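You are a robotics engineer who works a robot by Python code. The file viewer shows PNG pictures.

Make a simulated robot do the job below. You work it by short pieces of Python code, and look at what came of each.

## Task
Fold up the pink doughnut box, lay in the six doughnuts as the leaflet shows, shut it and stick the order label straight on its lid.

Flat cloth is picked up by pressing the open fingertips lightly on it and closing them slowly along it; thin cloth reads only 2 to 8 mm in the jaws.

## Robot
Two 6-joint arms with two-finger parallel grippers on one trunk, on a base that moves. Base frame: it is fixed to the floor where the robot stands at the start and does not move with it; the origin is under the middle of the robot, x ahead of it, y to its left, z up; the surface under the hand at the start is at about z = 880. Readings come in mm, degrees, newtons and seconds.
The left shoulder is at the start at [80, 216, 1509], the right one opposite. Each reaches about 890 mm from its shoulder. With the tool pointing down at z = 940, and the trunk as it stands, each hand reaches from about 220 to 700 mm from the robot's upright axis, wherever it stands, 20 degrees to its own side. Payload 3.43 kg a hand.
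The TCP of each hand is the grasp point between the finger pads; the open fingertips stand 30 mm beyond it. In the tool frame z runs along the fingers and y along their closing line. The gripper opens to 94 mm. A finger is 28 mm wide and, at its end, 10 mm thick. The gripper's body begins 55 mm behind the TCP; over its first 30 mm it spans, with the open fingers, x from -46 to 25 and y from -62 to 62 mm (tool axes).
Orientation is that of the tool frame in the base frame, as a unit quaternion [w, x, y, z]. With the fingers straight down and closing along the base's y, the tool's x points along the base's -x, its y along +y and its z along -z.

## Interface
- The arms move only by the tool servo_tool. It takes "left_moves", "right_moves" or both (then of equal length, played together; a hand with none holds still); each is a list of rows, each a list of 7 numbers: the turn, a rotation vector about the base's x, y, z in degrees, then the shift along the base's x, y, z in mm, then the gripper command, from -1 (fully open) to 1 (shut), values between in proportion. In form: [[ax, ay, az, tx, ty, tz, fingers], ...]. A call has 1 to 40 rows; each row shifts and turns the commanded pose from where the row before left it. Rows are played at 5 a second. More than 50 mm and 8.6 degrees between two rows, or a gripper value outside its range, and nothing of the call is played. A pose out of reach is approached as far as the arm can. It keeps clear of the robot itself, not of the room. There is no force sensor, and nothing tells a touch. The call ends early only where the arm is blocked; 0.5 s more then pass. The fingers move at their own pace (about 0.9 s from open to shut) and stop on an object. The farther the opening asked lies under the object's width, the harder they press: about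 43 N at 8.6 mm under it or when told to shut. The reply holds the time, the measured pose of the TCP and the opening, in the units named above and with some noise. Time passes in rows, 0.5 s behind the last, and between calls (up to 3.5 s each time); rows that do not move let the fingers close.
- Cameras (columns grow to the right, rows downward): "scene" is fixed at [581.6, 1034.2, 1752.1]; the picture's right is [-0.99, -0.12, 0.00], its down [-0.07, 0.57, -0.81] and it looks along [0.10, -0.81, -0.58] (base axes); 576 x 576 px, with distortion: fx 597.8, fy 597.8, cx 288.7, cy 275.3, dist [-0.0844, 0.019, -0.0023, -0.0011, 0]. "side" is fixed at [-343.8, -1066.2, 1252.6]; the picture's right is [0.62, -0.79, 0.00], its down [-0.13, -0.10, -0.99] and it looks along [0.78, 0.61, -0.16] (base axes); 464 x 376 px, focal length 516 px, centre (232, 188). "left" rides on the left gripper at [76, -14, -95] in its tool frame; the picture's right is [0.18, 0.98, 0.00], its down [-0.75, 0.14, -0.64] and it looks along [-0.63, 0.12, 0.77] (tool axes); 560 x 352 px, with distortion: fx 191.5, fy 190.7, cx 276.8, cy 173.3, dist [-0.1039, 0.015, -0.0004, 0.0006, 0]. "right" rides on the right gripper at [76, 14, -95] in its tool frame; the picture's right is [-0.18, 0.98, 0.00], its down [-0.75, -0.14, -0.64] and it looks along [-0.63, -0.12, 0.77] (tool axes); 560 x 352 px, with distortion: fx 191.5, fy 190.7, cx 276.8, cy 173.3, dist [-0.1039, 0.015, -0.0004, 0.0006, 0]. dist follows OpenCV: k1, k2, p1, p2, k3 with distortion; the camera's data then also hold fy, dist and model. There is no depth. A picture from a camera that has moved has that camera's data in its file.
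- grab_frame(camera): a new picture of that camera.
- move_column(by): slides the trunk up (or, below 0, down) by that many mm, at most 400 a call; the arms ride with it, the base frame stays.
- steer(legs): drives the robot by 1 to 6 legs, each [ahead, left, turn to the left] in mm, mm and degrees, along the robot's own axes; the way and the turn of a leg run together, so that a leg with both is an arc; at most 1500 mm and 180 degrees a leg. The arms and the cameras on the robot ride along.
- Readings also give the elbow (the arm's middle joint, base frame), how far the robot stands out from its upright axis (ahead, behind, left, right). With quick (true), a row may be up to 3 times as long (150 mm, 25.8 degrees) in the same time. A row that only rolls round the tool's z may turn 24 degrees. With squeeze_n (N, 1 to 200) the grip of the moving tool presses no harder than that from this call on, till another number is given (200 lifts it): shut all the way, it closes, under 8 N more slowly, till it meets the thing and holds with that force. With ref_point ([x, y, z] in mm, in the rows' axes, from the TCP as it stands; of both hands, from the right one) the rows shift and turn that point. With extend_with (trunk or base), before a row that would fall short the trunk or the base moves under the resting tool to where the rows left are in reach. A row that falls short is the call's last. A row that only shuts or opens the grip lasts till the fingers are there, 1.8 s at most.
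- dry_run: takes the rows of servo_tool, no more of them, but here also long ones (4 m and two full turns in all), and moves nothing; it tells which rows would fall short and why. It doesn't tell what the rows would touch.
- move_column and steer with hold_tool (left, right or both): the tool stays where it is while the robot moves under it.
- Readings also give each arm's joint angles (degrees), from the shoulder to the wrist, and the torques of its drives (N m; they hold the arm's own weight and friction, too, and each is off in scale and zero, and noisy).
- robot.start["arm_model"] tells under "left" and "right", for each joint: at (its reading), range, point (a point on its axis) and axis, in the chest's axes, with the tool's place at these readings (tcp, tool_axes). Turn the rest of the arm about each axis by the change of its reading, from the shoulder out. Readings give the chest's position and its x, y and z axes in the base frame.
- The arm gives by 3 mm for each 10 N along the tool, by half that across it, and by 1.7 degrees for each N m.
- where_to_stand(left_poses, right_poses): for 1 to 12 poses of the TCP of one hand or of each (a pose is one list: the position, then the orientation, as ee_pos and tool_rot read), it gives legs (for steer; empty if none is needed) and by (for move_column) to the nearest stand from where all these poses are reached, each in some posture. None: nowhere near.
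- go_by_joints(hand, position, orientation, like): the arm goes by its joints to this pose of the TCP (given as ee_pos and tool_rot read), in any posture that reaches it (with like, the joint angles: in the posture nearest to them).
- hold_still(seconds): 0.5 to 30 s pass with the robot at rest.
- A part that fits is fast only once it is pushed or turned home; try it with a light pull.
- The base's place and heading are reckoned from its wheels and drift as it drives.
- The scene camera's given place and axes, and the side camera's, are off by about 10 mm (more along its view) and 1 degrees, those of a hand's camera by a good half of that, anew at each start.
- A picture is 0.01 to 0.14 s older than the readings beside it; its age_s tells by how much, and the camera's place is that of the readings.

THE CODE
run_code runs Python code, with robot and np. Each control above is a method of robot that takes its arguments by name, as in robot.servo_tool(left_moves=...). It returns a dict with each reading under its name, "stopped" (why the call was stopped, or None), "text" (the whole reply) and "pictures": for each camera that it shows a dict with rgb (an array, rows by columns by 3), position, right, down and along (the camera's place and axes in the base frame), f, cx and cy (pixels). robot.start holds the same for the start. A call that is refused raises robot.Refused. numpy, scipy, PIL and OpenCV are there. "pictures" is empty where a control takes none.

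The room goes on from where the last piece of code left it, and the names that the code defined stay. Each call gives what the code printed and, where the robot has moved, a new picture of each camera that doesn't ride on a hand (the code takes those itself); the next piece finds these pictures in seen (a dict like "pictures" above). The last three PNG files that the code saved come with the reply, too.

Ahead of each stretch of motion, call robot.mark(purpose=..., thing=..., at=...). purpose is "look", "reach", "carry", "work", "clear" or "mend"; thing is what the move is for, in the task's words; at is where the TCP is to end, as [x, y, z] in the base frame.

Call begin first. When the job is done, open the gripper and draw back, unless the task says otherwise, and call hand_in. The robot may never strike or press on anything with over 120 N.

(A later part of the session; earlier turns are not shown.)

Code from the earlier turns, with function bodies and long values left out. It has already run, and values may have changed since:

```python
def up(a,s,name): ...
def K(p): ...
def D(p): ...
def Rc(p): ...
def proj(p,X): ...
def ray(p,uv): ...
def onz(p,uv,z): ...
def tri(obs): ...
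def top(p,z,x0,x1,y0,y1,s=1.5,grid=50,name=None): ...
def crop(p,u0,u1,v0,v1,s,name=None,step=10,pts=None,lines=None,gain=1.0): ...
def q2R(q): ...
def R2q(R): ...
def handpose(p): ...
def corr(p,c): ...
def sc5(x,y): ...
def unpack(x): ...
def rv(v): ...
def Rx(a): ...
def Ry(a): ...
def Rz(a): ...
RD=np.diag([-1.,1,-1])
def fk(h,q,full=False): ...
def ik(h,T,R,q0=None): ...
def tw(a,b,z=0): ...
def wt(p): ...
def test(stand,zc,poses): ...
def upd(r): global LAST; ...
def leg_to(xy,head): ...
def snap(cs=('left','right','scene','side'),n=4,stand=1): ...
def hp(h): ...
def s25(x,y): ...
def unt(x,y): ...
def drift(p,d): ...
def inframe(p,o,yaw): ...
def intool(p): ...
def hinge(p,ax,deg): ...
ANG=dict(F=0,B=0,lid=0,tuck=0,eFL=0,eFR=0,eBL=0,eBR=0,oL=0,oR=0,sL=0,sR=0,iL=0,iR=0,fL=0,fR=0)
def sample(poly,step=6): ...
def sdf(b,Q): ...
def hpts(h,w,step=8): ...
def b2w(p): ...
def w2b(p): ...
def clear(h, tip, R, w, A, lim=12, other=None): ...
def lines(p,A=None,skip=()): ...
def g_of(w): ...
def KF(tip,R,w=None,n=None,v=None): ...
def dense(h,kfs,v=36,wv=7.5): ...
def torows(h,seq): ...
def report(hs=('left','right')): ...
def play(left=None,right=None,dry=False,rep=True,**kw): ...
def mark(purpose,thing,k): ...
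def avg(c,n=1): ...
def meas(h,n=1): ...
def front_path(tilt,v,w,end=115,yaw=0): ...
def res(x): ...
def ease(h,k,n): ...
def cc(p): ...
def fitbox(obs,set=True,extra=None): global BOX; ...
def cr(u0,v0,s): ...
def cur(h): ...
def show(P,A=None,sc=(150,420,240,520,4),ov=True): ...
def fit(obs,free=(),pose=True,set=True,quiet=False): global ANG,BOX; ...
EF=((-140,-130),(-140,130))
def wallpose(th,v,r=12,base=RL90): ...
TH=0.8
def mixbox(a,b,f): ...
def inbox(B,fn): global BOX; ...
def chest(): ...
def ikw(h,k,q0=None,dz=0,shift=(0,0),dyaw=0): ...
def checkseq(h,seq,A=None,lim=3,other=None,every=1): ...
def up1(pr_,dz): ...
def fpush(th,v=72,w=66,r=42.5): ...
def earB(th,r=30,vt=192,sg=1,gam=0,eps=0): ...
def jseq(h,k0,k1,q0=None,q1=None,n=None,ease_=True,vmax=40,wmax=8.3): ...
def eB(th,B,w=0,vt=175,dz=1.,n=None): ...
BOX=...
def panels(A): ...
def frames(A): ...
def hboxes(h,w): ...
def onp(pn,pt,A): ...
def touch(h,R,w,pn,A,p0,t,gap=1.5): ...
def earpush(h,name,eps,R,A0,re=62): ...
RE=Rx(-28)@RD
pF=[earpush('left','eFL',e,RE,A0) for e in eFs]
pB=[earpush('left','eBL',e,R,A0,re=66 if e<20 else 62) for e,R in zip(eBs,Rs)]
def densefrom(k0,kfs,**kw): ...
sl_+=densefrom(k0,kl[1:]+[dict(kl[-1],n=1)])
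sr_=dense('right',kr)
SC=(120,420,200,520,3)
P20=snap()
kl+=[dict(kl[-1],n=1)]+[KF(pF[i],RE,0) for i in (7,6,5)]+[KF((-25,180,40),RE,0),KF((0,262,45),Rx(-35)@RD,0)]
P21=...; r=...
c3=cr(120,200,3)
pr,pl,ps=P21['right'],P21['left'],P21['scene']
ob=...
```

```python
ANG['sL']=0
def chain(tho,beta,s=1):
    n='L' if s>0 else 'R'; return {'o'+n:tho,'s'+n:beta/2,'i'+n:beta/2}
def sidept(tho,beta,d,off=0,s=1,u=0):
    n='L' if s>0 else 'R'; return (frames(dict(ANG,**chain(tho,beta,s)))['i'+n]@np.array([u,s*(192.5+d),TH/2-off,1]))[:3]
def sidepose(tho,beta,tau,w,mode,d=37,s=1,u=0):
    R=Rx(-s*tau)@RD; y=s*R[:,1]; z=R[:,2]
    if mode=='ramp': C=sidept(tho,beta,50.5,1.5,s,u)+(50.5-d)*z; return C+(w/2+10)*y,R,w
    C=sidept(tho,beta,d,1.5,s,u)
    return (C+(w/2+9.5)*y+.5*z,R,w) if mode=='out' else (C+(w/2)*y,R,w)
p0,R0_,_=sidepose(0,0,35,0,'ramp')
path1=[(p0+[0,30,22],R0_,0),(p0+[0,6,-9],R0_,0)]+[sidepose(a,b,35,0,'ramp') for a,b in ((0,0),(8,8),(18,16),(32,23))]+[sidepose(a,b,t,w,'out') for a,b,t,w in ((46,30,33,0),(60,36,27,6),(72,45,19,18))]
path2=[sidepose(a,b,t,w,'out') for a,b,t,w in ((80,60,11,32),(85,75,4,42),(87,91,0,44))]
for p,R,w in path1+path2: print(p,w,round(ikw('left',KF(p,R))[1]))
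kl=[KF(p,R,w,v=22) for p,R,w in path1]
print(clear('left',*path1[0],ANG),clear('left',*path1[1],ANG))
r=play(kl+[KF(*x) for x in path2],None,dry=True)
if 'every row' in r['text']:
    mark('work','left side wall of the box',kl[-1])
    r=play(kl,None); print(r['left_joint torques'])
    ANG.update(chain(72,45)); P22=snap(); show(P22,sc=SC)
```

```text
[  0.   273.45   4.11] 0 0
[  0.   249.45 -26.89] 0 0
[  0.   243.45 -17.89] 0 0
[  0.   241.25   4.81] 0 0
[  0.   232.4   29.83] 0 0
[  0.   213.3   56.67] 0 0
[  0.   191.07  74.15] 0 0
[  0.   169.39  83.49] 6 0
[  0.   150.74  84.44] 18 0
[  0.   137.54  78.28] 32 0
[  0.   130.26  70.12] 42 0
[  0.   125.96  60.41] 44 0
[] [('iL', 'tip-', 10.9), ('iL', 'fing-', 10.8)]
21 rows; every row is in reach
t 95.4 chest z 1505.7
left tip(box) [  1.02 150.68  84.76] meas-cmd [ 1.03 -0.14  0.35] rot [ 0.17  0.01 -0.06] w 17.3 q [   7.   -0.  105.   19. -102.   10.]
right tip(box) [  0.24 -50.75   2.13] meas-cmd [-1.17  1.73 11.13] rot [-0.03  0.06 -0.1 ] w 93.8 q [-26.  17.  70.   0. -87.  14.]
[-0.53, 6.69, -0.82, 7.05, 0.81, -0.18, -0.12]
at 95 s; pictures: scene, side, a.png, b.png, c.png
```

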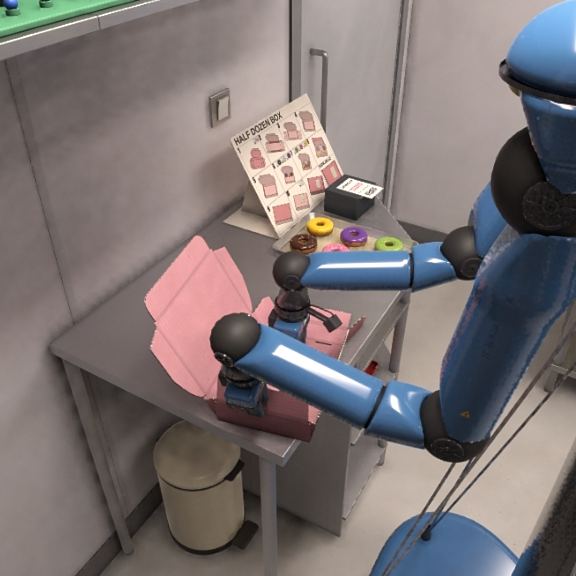

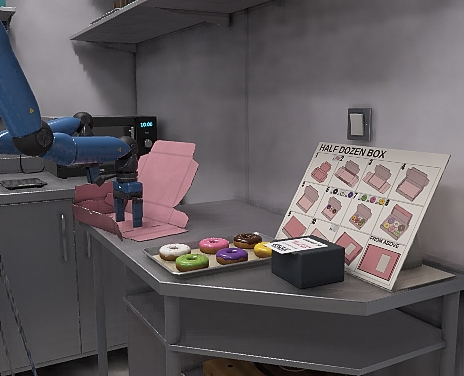

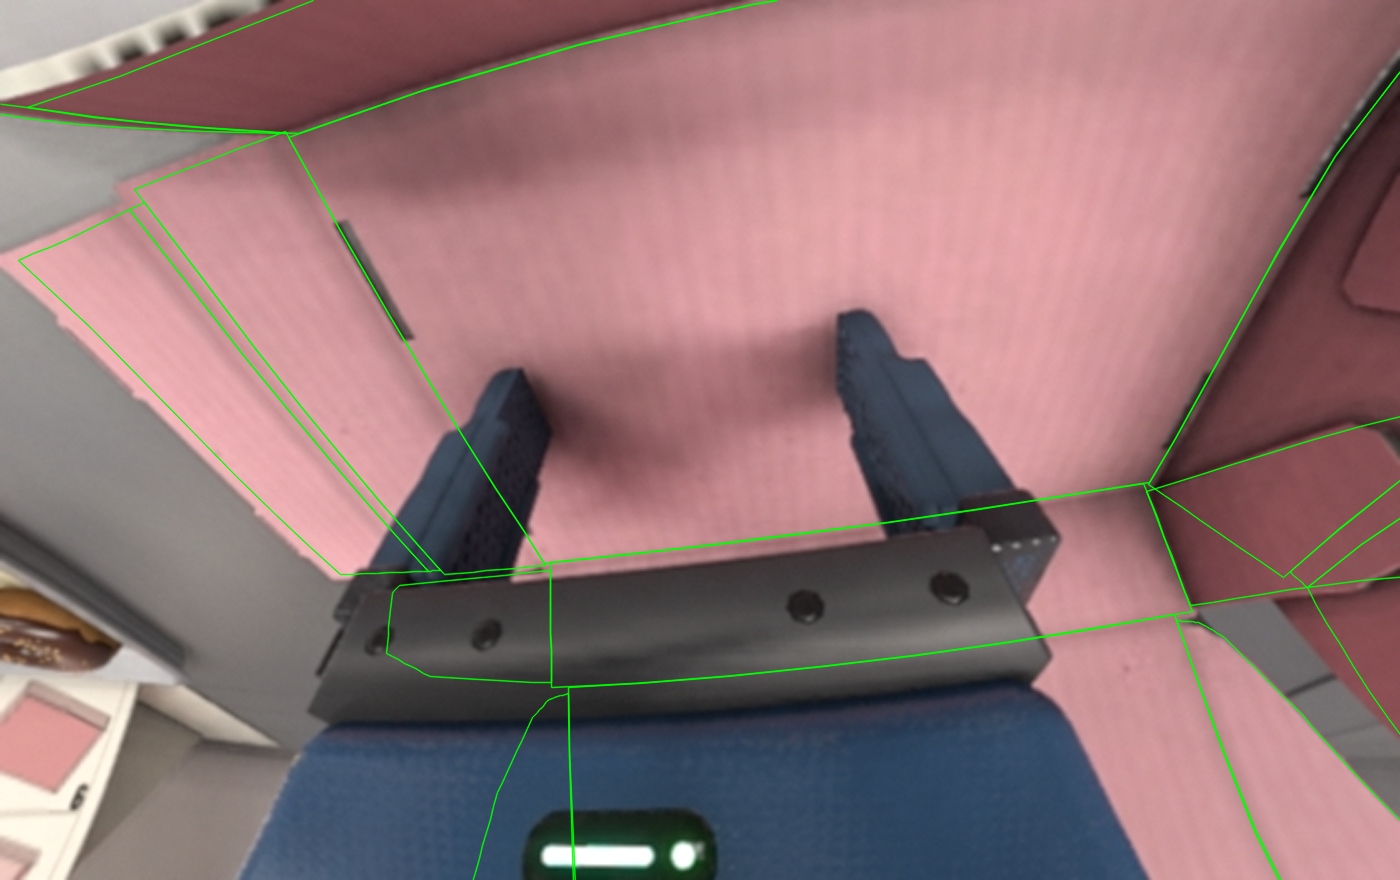

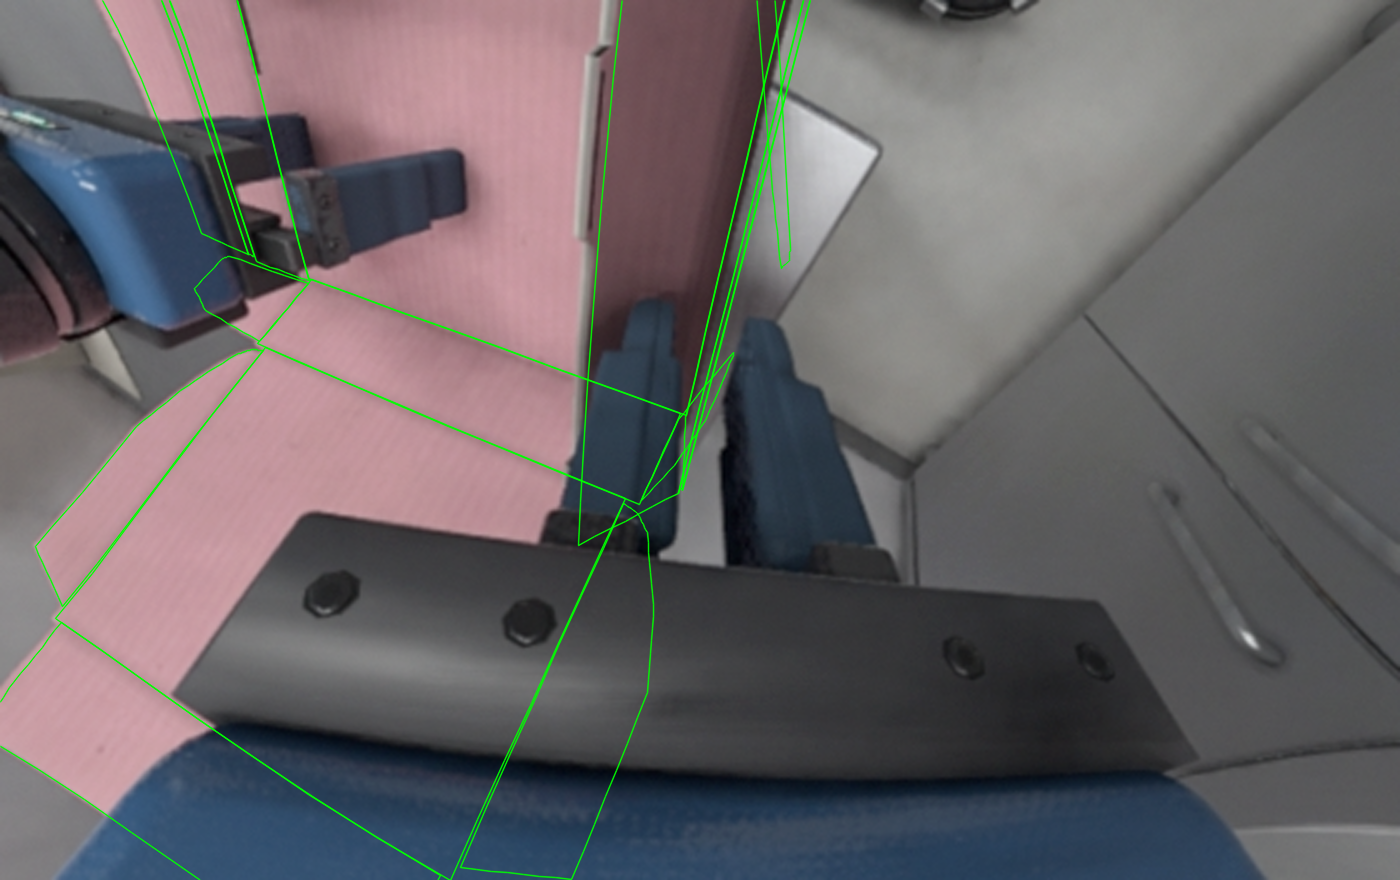

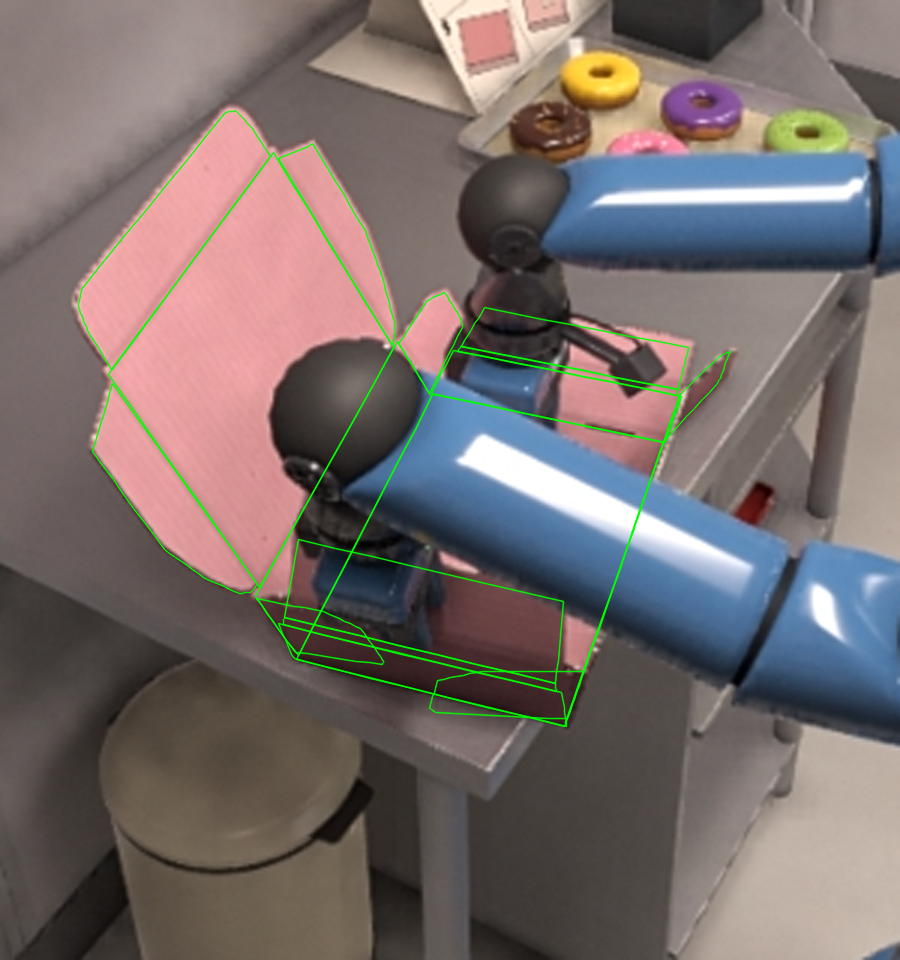

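```python
kl=[KF(p,R,w,n=2) for p,R,w in path2]
mark('work','left side wall of the box',kl[-1])
r=play(kl,None); print(r['left_joint torques'])
ANG.update(chain(87,91)); ANG.update(eBL=95,eFL=88,B=72); P23=snap(); show(P23,sc=SC)
```

```text
t 97.3 chest z 1505.7
left tip(box) [  0.   126.75  63.36] meas-cmd [-0.15  0.86  2.95] rot [-0.13 -0.29  0.07] w 46.4 q [  -8.    3.   99.    0. -102.   21.]
right tip(box) [  0.2  -50.8    2.13] meas-cmd [-1.24  1.68 11.13] rot [-0.03 -0.02 -0.1 ] w 93.8 q [-26.  17.  70.   0. -87.  14.]
[-2.34, 7.09, -0.83, 5.43, 0.6, 0.6, 0.0]
at 97 s; pictures: scene, side, a.png, b.png, c.png
```

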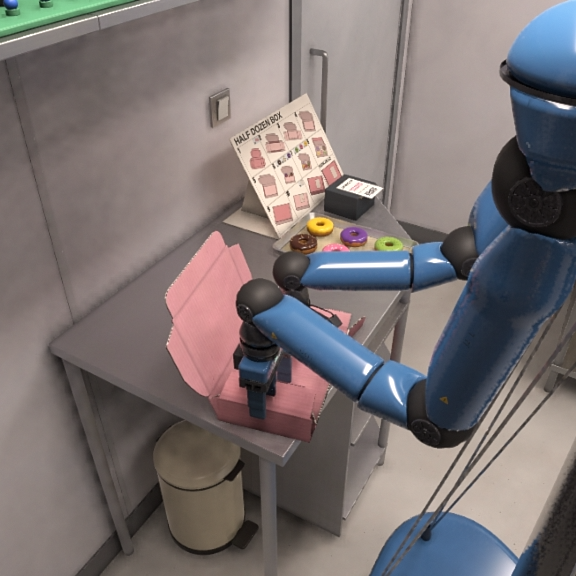

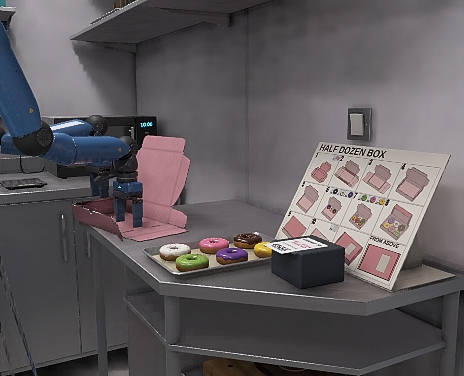

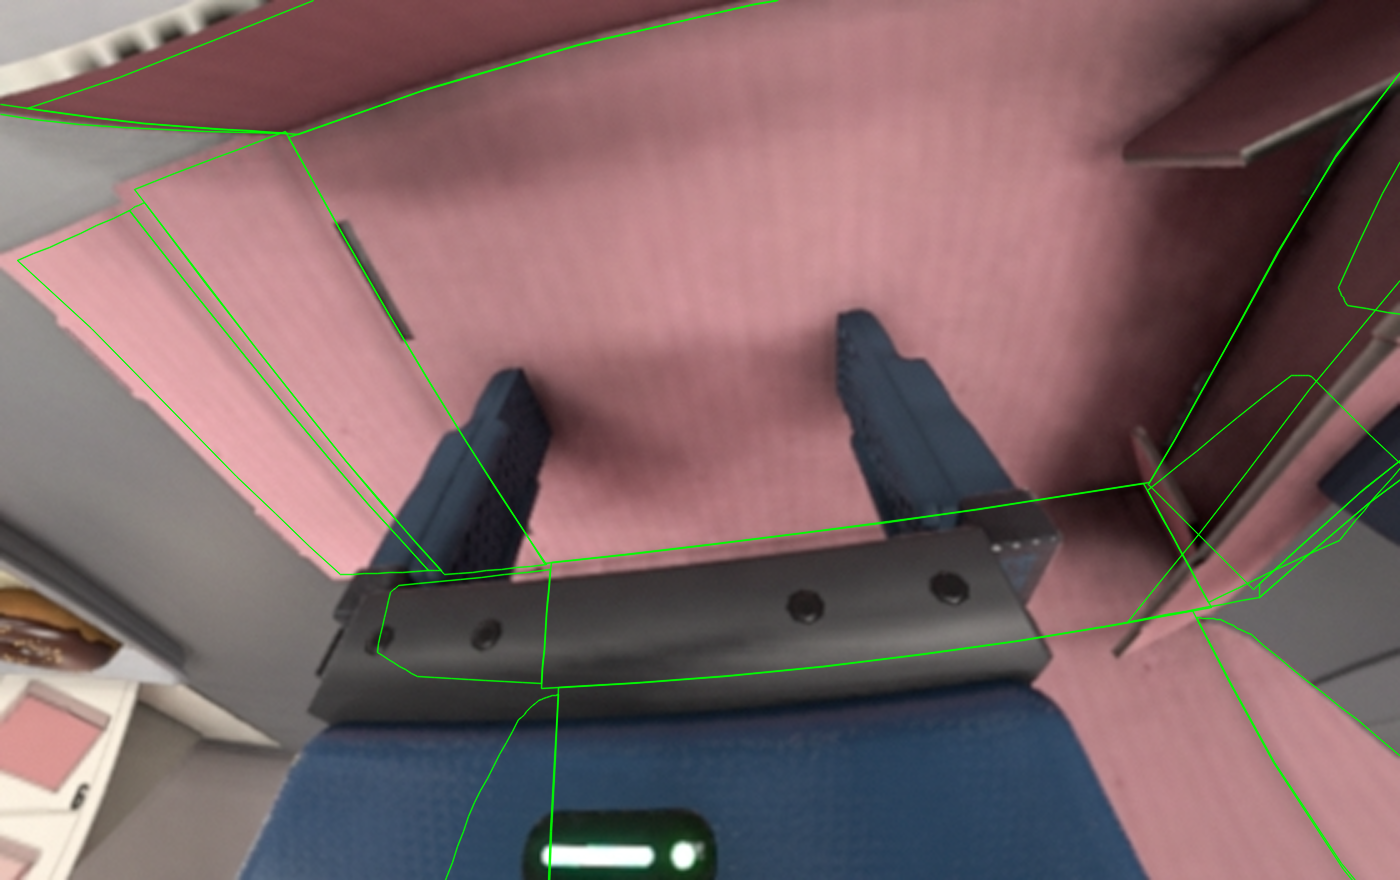

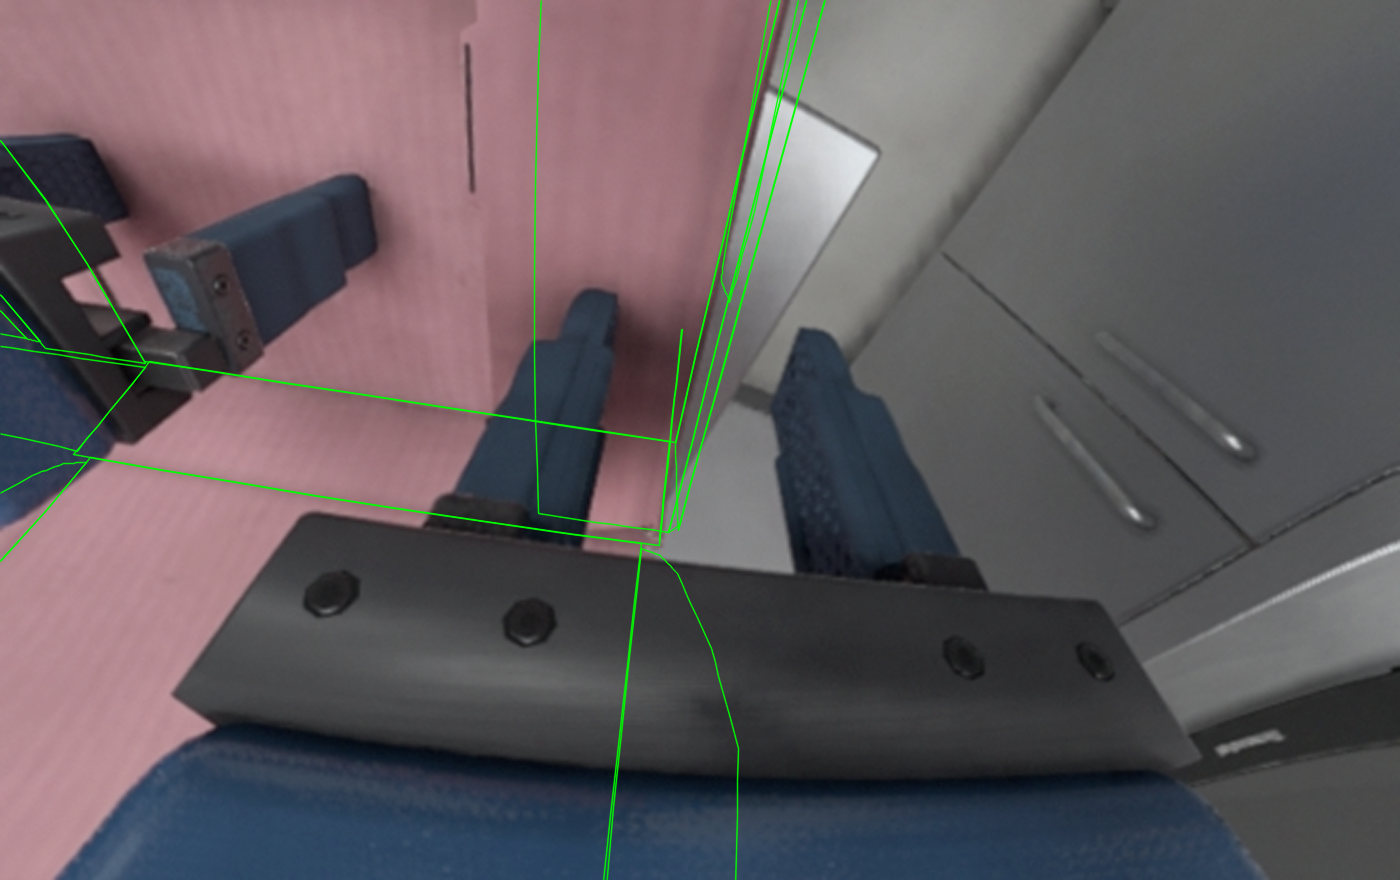

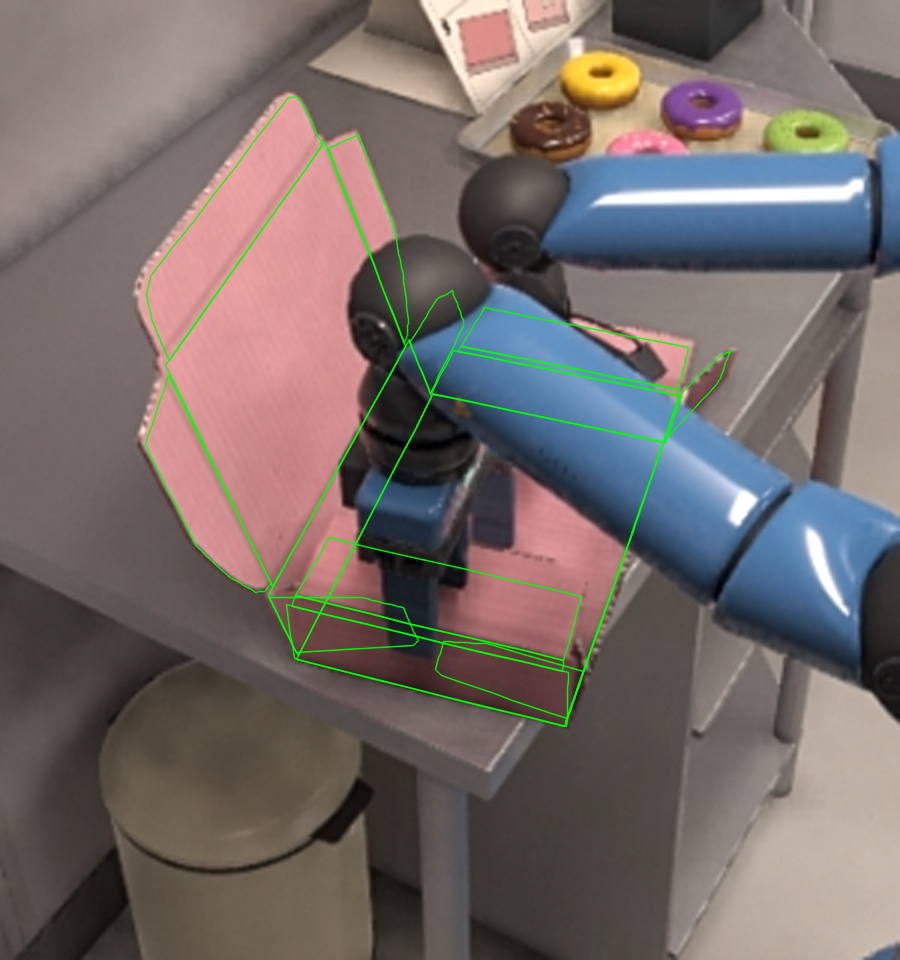

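```python
pr,pl,ps=P23['right'],P23['left'],P23['scene']
EI=((-82,243),(82,243))
ob=[(pl,'iL',EI,s25(479,100)),(pl,'iL',EI,s25(493,390)),(pr,'iL',(82,243),s25(1117,654)),(pr,'iL',EI,s25(1300,430)),(ps,'iL',(-82,243),c3(580,572)),(ps,'iL',EI,c3(530,556))]
ob+=[(pl,'oL',((-89,186),(89,186)),s25(750,140)),(pl,'oL',((-89,186),(89,186)),s25(690,400)),(ps,'oL',(-89,186),c3(572,660))]
ob+=[(pr,'eFL',(-93,214),s25(1124,155)),(pr,'eFL',(-123,215),s25(1246,157)),(pr,'eBL',(93,214),s25(1138,430))]
ob+=[(ps,'lid',(293,-167),c3(356,130)),(ps,'lid',(293,167),c3(139,437)),(ps,'F',(-140,130),c3(590,670)),(pr,'F',EF,s25(150,45))]
ANG.update(oL=97,sL=35,iL=35,eFL=125,eBL=120); fit(ob,['oL','sL','B','F','eBL','eFL'],pose=False); show(P23,sc=SC)
print({k:onp(*v,ANG) for k,v in dict(S1=('oL',(0,186)),S2=('iL',(0,192.5)),edge=('iL',(0,243)),fe=('eFL',(-123,215)),fe2=('eFL',(-134,190)),be=('eBL',(123,215)),be2=('eBL',(134,190))).items()})
crop(P23['right'],420,560,0,290,5,'a.png',step=0,gain=1.8)
```

```text
box table frame [  92.78 -161.24] 12.94 {'oL': 97.9, 'sL': 34.3, 'B': 70.9, 'F': 74.9, 'eBL': 125.5, 'eFL': 149.3} sd [0.  0.  0.  0.6 1.1 0.5 0.4 0.5 0.4]
  res [ 0.4  0.8  0.3 -0.8  0.9  1.7  1.   2.1 -3.1 -3.3  0.1  0.1 -2.2  4.3 -0.4 -0.3 -0.3 -1.2 -1.   1.4  0.   2.4  0.   0.7  3. ]
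{'S1': array([  0.  , 125.76,  52.9 ]), 'S2': array([  0.  , 121.4 ,  57.72]), 'edge': array([ 0.  , 72.16, 68.94]), 'fe': array([-54.78,  56.93,  45.96]), 'fe2': array([-69.97,  78.42,  53.27]), 'be': array([33.7 , 80.68, 56.59]), 'be2': array([56.54, 95.18, 60.33])}
at 97 s; pictures: b.png, c.png, a.png
```

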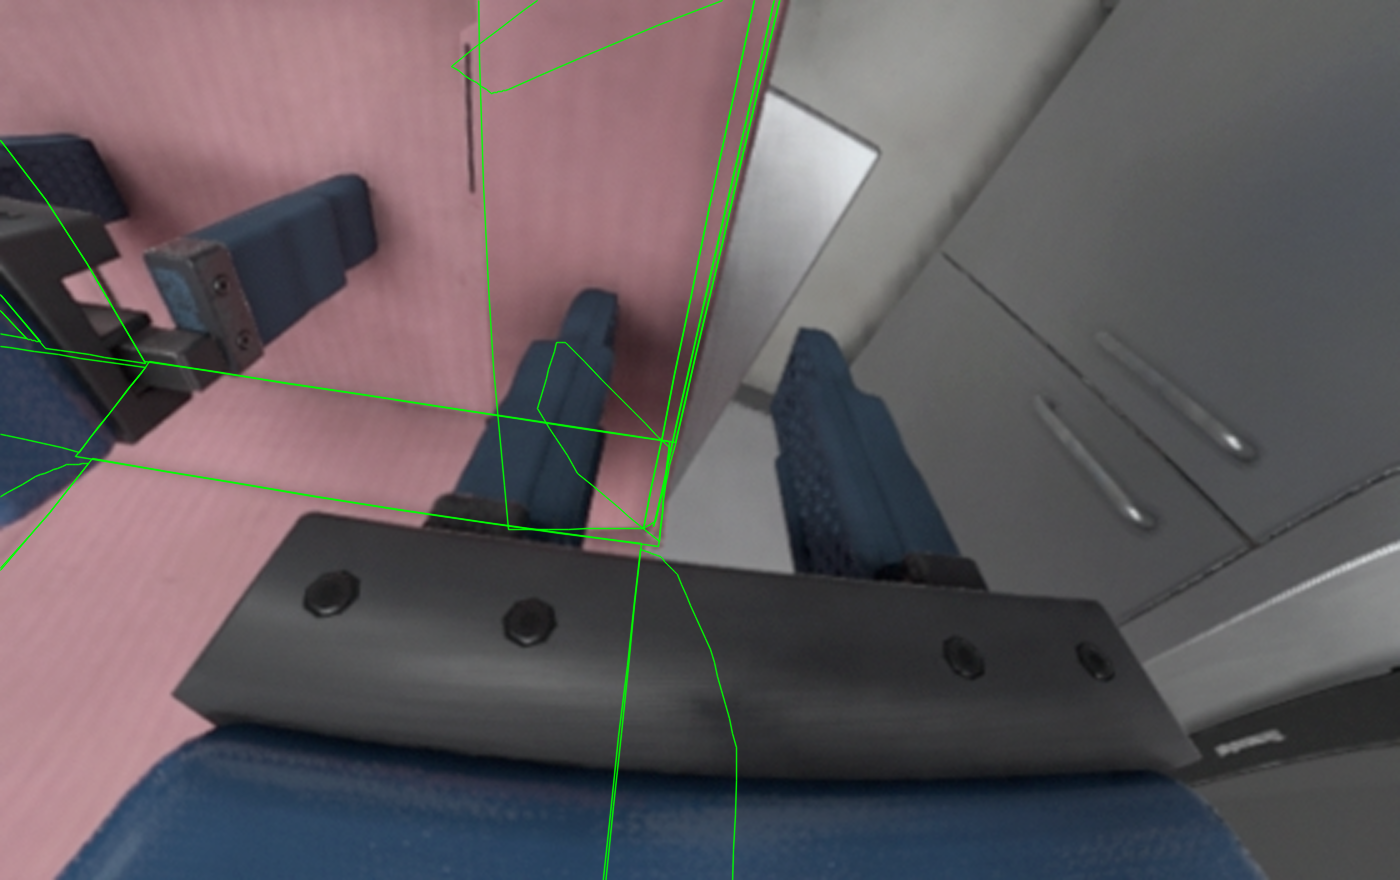

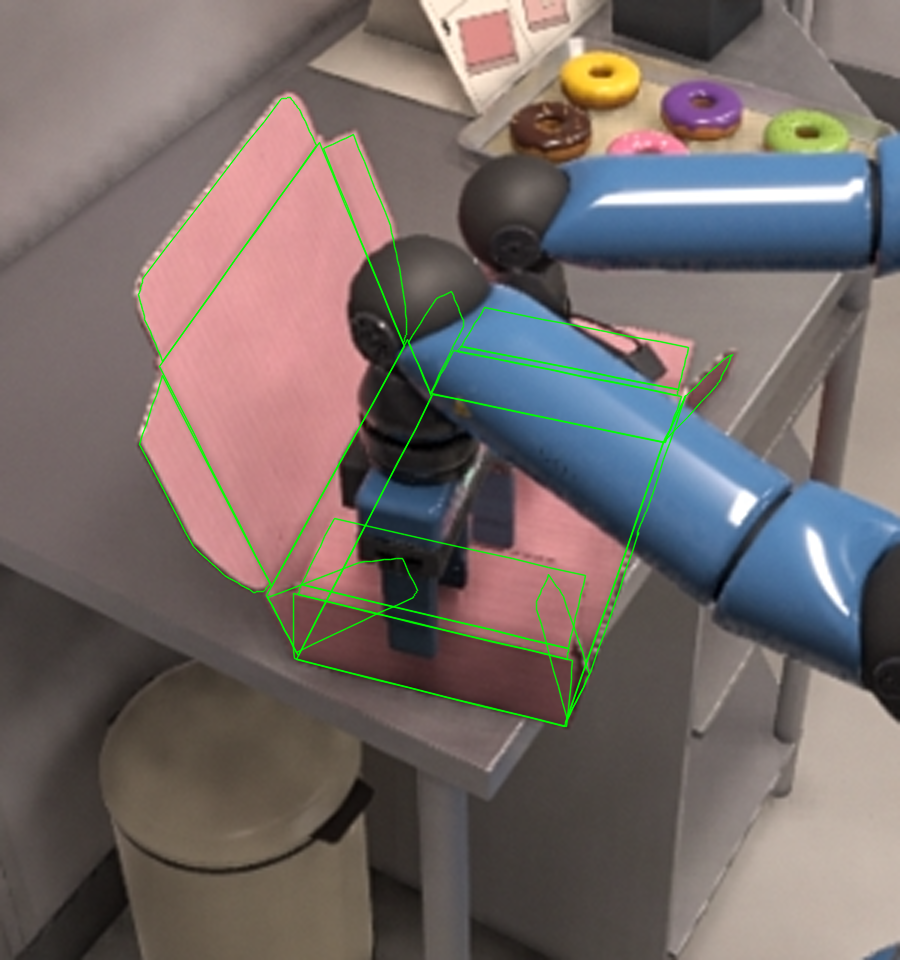

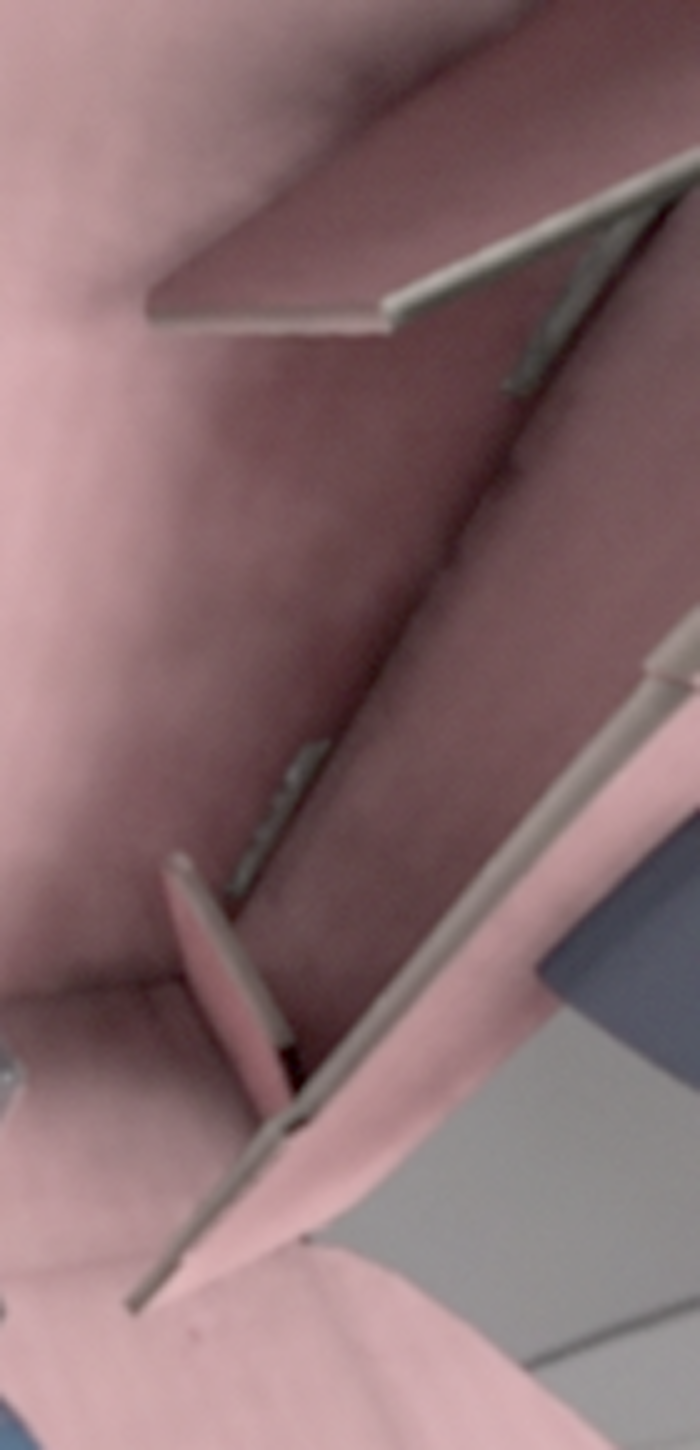

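```python
P=snap(); show(P); report(); print(BOX, ANG)
```

```text
left tip(box) [ -0.01 126.74  63.36] meas-cmd [-0.15  0.86  2.95] rot [-0.13 -0.29  0.07] w 46.4 q [  -8.    3.   99.    0. -102.   21.]
right tip(box) [  0.2  -50.81   2.13] meas-cmd [-1.24  1.68 11.13] rot [-0.03 -0.02 -0.1 ] w 93.8 q [-26.  17.  70.   0. -87.  14.]
{'o': array([688.61, 197.47, 881.  ]), 'yaw': np.float64(-9.69869706757636)} {'F': np.float64(74.94851070211021), 'B': np.float64(70.90428910120099), 'lid': np.float64(0.09973976838531694), 'tuck': 0, 'eFL': np.float64(149.27056516937998), 'eFR': np.float64(-16.61377563224772), 'eBL': np.float64(125.46895085889595), 'eBR': np.float64(-0.5605284179864067), 'oL': np.float64(97.85084502279784), 'oR': 0, 'sL': np.float64(34.30916042622109), 'sR': 0, 'iL': 35, 'iR': 0, 'fL': 0, 'fR': 0}
at 97 s; pictures: a.png, b.png, c.png
```

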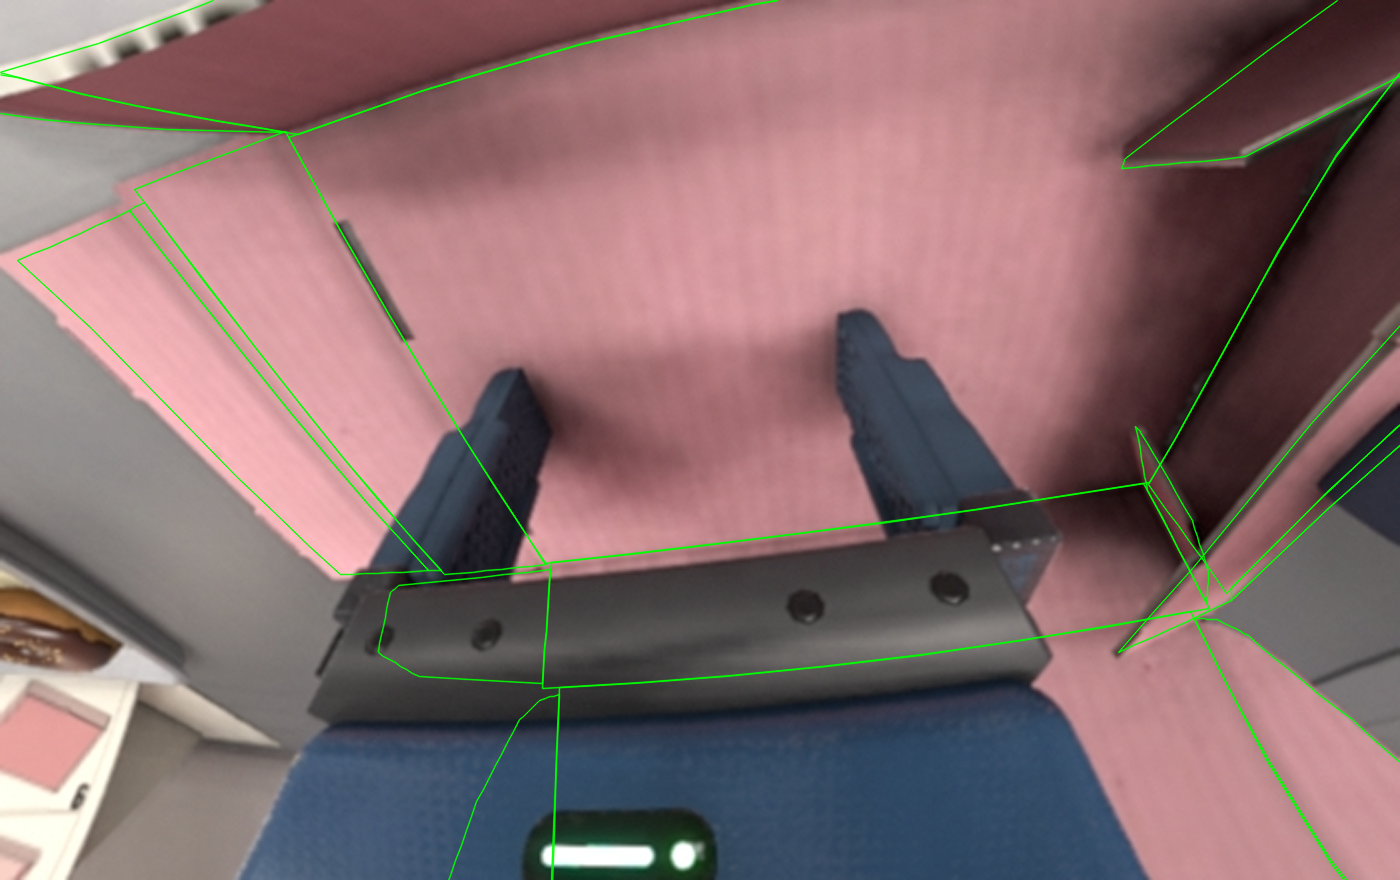

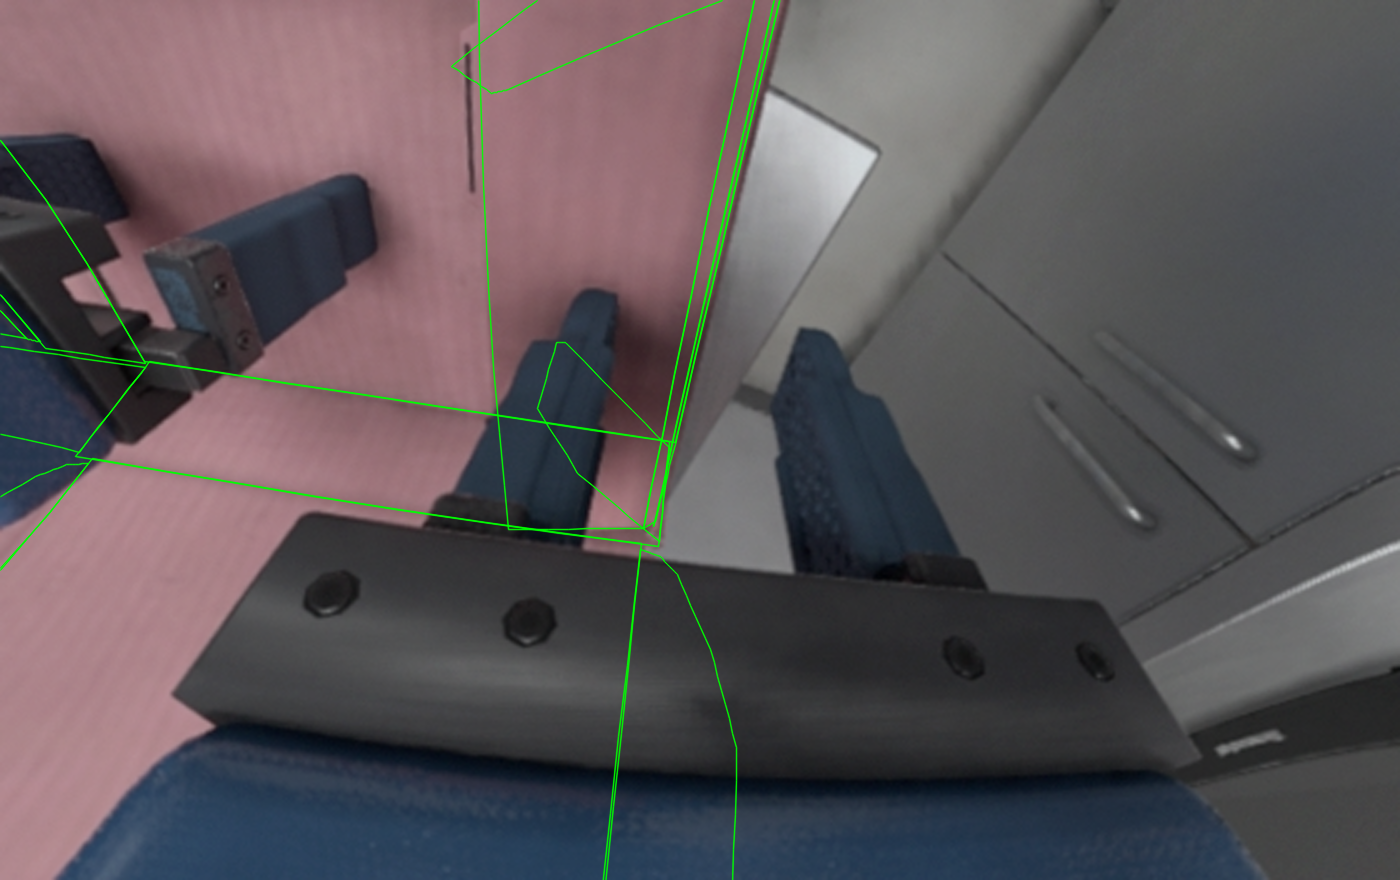

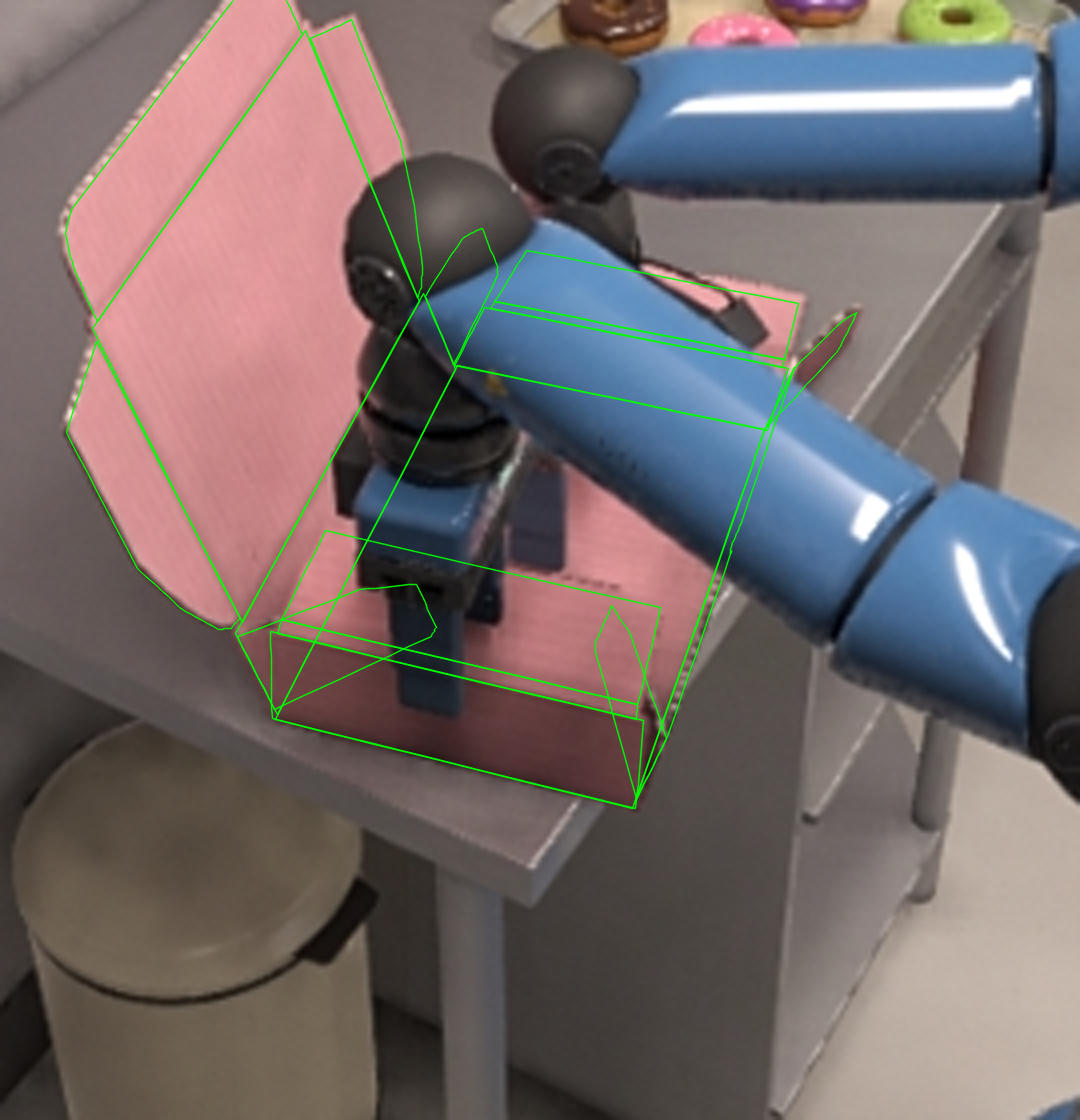

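```python
k=KF((0,126.5,56),RD,25,n=5)
mark('work','left side wall of the box',k)
play(left=[k])
P=snap(); show(P,dict(ANG,**chain(89,92,1)))
```

```text
t 99.1 chest z 1506.3
left tip(box) [ -0.84 125.15  59.88] meas-cmd [-0.99 -0.93  3.88] rot [-0.79 -0.27 -0.24] w 25.0 q [  -8.    3.   99.    1. -102.   21.]
right tip(box) [  0.29 -50.77   2.08] meas-cmd [-1.18  1.7  11.08] rot [-0.02 -0.05 -0.1 ] w 93.8 q [-26.  17.  70.   0. -87.  14.]
at 99 s; pictures: scene, side, a.png, b.png, c.png
```

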